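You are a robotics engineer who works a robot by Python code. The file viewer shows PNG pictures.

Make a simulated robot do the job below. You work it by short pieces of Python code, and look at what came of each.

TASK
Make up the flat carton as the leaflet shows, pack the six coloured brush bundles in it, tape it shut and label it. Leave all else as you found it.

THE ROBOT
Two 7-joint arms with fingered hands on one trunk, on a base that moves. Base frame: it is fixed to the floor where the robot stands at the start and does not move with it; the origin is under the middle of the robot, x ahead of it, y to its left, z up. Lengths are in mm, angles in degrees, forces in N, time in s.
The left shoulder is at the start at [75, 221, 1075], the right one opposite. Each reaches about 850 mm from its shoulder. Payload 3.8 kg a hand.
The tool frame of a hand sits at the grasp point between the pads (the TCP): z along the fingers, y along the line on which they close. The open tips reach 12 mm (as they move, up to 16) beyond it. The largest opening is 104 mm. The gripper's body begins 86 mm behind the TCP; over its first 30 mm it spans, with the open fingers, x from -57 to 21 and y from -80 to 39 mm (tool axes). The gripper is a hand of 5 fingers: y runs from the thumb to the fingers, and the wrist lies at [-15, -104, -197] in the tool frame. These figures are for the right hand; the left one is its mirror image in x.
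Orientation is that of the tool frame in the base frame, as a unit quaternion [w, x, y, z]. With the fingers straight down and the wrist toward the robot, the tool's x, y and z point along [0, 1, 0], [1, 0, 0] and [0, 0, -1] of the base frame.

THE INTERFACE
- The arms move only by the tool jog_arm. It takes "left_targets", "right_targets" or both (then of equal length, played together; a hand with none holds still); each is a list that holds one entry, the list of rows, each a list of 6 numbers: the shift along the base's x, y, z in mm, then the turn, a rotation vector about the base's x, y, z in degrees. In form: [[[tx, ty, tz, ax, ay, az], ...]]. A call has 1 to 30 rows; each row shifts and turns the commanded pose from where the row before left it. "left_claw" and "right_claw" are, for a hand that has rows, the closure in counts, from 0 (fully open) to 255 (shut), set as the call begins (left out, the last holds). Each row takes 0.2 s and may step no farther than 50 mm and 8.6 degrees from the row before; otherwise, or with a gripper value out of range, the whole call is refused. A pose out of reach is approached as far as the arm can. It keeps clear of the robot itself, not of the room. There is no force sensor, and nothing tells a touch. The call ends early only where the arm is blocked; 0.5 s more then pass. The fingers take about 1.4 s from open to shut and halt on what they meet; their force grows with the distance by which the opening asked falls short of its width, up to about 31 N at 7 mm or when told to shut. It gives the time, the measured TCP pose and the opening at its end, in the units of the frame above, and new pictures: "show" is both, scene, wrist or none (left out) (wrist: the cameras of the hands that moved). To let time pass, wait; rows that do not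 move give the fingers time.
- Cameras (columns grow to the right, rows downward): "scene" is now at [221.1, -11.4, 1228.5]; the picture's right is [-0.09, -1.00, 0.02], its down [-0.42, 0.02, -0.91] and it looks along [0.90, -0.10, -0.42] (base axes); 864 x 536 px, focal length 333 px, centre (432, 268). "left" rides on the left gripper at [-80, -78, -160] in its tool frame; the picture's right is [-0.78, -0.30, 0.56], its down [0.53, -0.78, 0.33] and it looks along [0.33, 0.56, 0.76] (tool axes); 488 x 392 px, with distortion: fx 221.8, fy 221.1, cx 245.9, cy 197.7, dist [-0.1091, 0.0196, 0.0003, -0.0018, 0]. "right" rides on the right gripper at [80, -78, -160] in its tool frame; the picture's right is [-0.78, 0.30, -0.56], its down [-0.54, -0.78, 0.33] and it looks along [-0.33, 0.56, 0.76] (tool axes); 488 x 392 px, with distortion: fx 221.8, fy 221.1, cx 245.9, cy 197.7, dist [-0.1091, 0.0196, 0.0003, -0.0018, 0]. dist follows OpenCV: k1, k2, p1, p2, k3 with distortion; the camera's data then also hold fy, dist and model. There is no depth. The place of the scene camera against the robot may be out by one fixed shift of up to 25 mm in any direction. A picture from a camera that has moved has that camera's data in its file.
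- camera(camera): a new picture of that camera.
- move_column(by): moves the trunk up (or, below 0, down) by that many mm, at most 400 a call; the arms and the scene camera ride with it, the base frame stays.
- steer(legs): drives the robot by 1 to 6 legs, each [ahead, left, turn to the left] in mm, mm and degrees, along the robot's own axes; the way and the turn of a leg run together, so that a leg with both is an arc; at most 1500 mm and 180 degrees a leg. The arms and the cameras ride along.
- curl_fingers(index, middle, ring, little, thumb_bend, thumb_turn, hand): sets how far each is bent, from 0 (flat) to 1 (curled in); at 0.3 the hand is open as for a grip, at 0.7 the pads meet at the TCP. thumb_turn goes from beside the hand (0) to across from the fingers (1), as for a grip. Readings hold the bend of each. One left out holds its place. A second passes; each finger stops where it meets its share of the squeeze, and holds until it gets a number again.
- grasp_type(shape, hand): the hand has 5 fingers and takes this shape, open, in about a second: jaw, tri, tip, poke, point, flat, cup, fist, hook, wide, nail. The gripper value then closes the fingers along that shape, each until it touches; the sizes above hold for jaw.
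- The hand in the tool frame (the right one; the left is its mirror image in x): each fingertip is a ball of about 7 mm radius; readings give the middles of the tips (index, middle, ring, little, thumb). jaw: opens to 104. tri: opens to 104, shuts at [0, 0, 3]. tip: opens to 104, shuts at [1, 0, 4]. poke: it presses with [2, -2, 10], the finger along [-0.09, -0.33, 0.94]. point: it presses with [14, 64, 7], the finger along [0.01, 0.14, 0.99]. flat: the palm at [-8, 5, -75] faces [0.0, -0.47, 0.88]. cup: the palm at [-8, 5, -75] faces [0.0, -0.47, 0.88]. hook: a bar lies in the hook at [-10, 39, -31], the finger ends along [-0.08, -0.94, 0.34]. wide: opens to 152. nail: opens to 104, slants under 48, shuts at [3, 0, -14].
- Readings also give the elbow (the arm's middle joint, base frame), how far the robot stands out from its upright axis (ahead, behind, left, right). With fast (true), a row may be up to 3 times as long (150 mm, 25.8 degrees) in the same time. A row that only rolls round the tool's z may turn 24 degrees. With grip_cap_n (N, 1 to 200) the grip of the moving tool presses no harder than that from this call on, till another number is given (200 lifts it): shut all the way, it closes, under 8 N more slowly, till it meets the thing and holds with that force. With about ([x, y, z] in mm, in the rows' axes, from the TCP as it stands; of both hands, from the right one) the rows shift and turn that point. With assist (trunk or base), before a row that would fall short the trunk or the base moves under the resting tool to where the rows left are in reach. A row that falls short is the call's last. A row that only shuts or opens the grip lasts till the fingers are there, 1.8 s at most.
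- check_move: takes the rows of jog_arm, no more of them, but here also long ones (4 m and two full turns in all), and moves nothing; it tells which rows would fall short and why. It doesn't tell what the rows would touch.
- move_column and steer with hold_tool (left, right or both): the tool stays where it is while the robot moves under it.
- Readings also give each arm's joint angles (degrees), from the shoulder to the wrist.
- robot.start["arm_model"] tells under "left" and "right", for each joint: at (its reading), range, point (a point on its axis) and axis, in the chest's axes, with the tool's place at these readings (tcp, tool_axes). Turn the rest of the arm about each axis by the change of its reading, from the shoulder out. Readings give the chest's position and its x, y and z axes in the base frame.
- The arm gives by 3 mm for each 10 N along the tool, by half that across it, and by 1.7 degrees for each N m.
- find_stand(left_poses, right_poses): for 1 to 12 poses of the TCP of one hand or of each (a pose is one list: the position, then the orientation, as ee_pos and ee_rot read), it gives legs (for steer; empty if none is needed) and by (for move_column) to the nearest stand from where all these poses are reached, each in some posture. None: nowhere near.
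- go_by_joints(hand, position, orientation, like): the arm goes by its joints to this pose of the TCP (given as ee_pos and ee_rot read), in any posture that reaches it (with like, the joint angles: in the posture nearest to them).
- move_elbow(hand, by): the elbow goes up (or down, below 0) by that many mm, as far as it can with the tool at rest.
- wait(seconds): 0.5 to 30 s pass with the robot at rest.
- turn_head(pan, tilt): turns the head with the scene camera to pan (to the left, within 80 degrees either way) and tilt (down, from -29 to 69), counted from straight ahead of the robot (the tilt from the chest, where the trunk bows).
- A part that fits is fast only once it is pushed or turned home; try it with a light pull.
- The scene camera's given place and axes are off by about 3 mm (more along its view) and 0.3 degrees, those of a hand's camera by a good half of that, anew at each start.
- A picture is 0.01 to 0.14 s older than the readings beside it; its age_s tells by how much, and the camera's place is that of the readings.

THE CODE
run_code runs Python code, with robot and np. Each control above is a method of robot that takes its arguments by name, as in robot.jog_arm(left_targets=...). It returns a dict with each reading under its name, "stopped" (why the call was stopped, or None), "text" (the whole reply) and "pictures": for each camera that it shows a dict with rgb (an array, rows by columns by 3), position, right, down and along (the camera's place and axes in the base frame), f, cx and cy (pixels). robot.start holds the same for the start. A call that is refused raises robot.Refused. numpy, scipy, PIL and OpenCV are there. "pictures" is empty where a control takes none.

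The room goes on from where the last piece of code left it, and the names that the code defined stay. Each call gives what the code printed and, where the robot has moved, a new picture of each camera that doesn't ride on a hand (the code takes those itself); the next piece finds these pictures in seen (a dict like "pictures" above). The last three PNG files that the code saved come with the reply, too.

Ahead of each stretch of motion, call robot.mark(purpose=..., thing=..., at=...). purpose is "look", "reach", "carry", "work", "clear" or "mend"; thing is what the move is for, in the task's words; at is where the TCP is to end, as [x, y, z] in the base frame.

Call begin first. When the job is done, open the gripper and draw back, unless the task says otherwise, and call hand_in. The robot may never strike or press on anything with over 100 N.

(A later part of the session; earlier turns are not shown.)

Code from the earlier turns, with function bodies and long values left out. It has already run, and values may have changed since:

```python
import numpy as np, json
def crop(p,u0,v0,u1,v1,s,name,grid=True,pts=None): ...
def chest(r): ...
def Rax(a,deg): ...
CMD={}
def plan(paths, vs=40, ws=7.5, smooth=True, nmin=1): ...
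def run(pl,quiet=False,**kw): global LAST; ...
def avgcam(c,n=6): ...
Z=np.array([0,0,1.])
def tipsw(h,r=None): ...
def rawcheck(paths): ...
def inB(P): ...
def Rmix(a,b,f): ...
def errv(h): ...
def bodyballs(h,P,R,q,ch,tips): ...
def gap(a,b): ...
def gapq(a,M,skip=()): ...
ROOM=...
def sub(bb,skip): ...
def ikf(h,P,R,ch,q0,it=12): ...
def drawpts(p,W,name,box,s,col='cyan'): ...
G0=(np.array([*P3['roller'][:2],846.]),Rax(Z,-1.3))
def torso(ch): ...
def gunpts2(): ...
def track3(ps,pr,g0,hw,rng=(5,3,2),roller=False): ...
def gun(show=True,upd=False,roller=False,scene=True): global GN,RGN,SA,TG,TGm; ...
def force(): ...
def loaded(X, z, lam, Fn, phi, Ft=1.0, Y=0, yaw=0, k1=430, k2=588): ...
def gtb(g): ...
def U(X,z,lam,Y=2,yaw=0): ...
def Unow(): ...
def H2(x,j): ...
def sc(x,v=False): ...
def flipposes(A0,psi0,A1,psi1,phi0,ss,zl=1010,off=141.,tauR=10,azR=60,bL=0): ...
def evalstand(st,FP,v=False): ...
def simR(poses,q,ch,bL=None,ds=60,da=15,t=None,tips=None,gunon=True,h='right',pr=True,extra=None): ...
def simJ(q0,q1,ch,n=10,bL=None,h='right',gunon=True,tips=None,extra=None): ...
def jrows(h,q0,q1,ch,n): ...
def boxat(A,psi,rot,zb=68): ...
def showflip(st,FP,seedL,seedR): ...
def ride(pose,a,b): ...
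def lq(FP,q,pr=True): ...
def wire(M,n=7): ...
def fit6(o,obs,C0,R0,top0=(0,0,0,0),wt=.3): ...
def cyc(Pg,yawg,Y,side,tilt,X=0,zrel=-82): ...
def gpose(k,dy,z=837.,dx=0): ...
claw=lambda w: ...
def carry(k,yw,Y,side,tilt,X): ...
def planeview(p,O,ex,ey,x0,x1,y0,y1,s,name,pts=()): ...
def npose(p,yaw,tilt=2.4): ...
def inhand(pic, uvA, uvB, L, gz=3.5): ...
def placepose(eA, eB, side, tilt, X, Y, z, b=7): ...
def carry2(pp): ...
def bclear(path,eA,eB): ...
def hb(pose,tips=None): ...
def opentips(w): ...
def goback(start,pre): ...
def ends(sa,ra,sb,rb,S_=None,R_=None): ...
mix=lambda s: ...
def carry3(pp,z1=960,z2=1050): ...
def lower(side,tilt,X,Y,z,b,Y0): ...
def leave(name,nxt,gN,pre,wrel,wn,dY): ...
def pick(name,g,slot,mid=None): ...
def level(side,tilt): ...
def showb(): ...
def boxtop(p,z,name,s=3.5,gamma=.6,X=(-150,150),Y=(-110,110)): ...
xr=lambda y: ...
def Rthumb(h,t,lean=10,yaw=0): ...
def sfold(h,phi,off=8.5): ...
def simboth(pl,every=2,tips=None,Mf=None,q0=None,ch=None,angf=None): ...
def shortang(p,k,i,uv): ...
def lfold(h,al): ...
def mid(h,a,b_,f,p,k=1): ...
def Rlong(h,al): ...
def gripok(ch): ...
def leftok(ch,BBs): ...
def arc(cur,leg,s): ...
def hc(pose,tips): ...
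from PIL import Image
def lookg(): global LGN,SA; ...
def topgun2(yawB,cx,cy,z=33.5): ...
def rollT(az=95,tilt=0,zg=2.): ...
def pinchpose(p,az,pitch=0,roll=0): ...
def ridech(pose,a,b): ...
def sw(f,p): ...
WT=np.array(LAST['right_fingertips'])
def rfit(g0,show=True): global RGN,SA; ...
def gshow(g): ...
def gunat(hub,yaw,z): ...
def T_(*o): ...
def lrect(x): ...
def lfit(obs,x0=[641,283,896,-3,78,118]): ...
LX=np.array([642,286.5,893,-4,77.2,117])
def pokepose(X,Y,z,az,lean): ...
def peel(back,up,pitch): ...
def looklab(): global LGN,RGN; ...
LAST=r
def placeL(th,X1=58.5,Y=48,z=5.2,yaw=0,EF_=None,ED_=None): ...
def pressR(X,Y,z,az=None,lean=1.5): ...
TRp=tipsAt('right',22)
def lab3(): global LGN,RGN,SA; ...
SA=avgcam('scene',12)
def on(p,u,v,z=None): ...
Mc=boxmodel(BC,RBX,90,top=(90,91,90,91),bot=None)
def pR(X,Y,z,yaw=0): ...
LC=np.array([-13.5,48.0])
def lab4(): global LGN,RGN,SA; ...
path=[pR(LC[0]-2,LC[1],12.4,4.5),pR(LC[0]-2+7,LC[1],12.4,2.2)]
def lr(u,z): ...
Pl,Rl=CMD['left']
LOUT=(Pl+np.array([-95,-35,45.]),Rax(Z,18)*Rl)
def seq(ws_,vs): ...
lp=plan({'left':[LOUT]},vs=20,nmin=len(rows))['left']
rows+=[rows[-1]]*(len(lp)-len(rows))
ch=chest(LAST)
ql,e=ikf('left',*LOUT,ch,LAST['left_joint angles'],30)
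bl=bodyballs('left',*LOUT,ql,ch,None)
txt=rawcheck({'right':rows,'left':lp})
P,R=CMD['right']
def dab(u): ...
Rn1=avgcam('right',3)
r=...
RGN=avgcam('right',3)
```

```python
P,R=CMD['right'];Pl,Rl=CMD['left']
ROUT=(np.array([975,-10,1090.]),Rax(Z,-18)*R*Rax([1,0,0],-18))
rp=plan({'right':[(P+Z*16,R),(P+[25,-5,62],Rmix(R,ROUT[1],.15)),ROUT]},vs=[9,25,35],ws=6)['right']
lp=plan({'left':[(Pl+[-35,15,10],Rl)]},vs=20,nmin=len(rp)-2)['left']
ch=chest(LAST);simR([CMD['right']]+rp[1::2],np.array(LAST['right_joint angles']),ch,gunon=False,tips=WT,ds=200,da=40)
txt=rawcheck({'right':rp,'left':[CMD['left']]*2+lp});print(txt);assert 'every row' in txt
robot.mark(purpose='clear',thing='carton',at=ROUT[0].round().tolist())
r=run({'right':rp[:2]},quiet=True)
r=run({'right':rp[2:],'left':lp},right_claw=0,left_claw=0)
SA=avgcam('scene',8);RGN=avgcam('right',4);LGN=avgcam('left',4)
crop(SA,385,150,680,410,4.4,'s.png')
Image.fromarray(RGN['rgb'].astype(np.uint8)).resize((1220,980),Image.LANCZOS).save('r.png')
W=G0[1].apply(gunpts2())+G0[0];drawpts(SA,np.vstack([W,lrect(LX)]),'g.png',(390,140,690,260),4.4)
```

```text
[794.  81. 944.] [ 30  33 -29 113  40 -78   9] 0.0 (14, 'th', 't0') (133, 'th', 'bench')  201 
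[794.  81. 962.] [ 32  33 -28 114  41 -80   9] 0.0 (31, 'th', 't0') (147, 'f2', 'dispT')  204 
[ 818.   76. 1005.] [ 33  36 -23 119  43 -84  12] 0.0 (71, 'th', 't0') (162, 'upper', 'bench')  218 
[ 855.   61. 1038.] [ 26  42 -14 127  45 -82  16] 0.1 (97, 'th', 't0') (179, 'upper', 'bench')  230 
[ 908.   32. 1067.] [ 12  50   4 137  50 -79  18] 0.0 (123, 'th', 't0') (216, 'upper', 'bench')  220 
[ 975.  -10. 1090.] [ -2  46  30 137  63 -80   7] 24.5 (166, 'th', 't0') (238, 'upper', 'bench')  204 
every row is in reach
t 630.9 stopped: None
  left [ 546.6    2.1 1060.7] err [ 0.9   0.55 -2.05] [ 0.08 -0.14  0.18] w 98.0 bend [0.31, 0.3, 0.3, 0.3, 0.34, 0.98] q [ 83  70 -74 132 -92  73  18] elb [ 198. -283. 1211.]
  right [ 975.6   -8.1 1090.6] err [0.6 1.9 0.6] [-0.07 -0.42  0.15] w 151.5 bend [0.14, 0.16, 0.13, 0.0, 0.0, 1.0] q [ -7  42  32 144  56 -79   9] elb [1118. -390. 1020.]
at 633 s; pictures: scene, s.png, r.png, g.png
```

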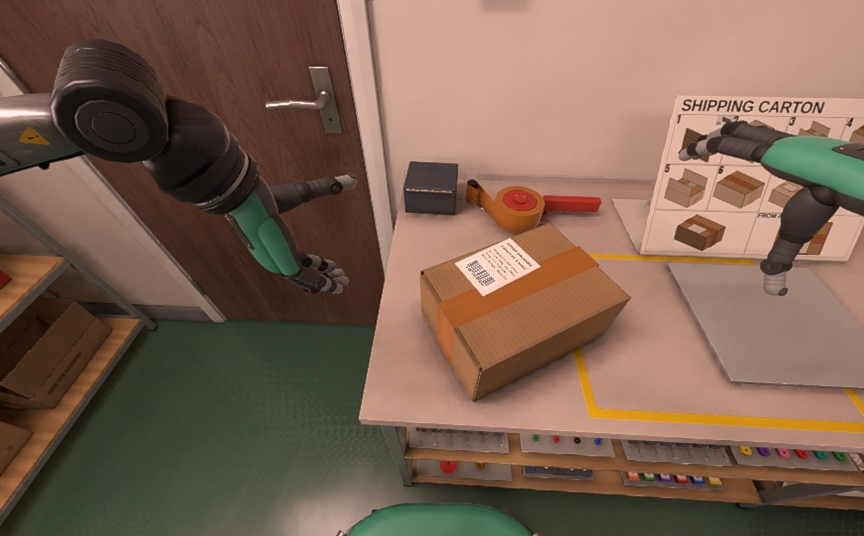

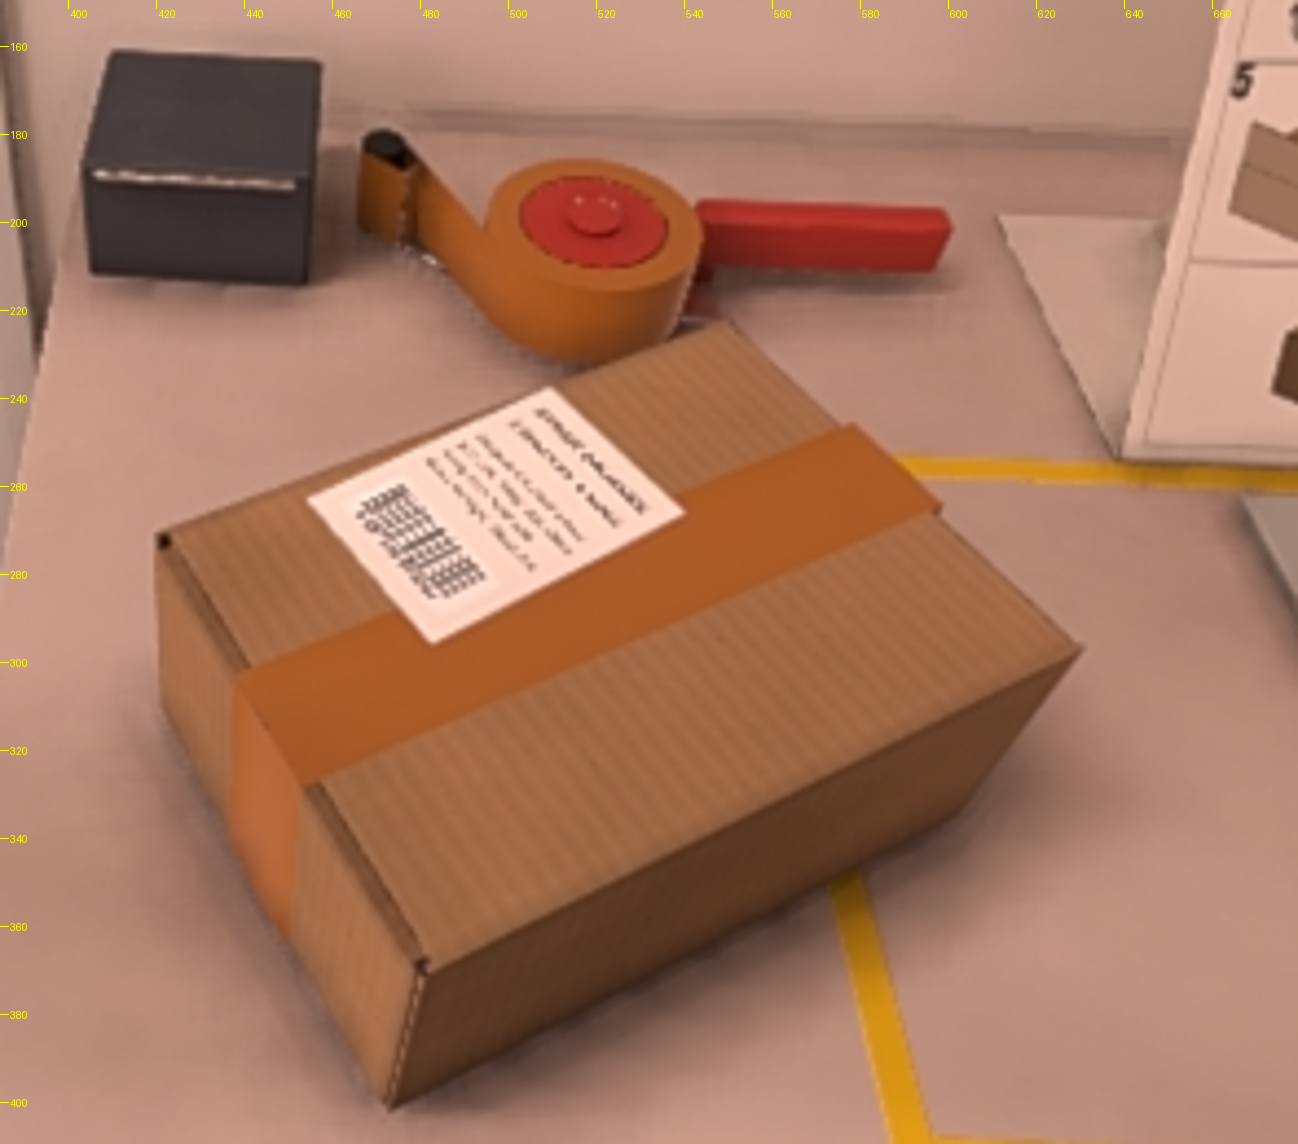

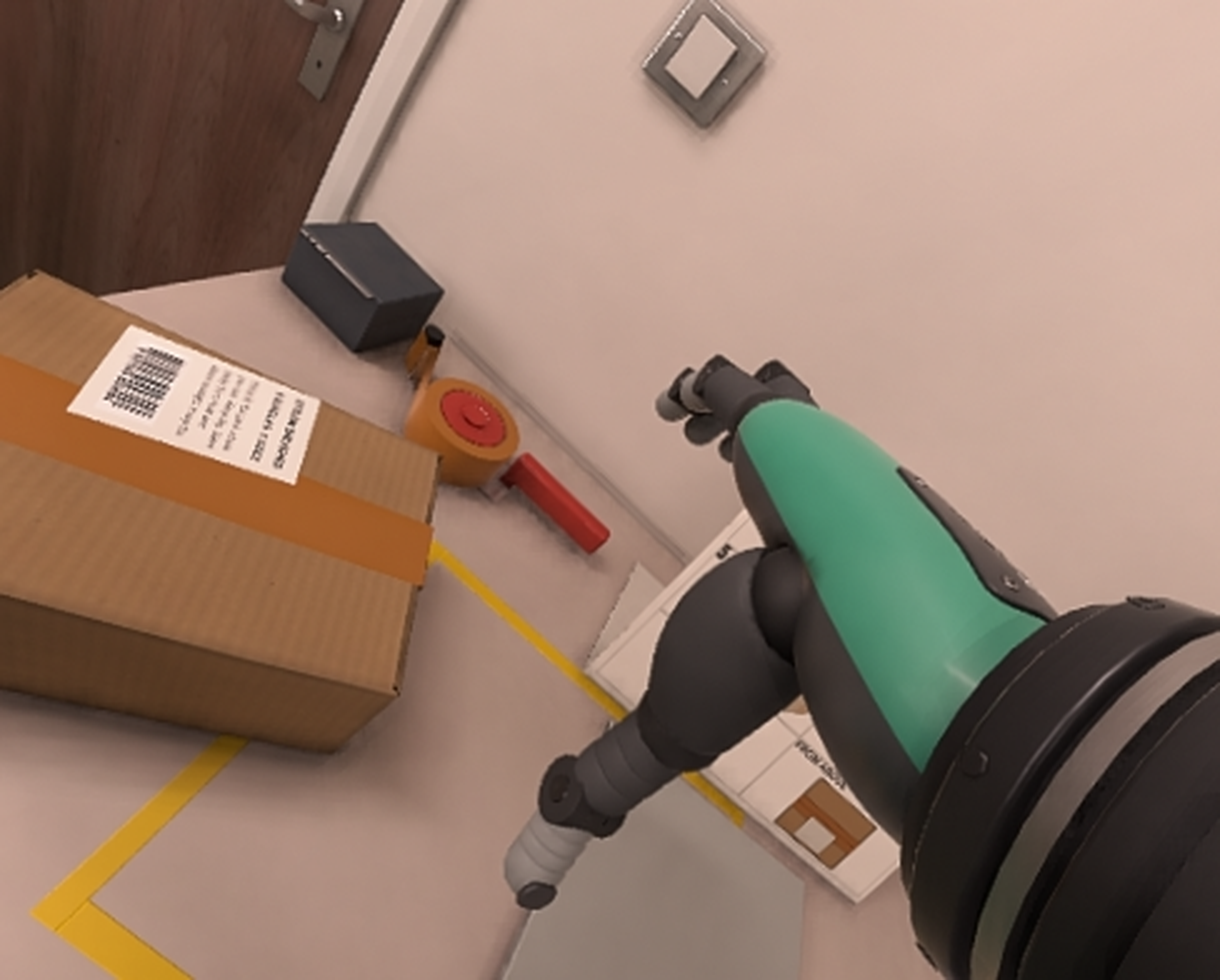

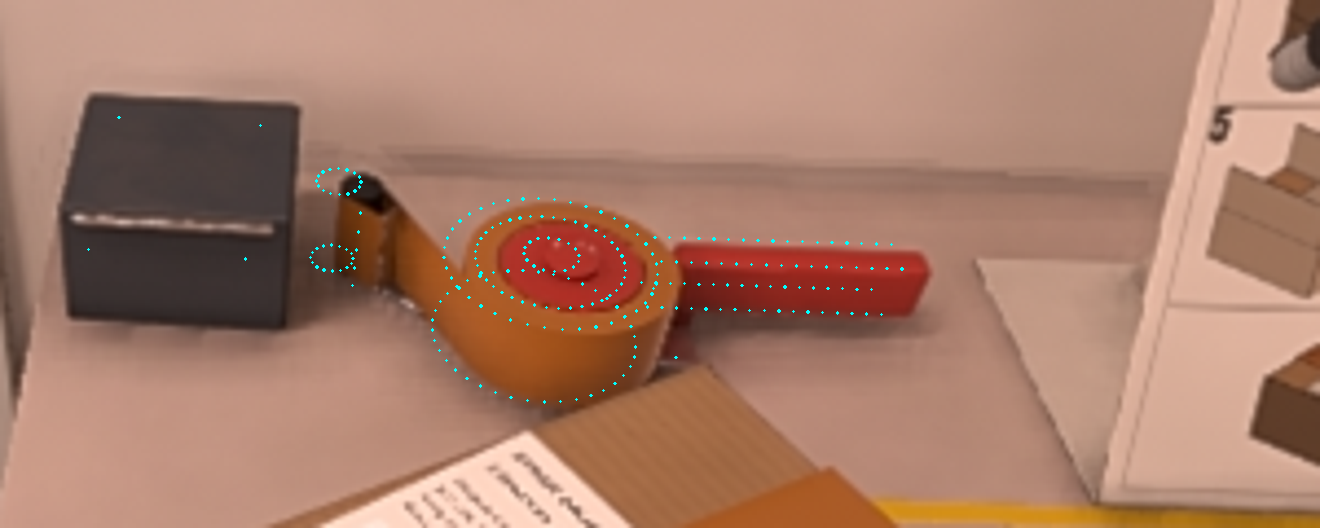

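Request:
hand_in()

```text
Handed in.
```

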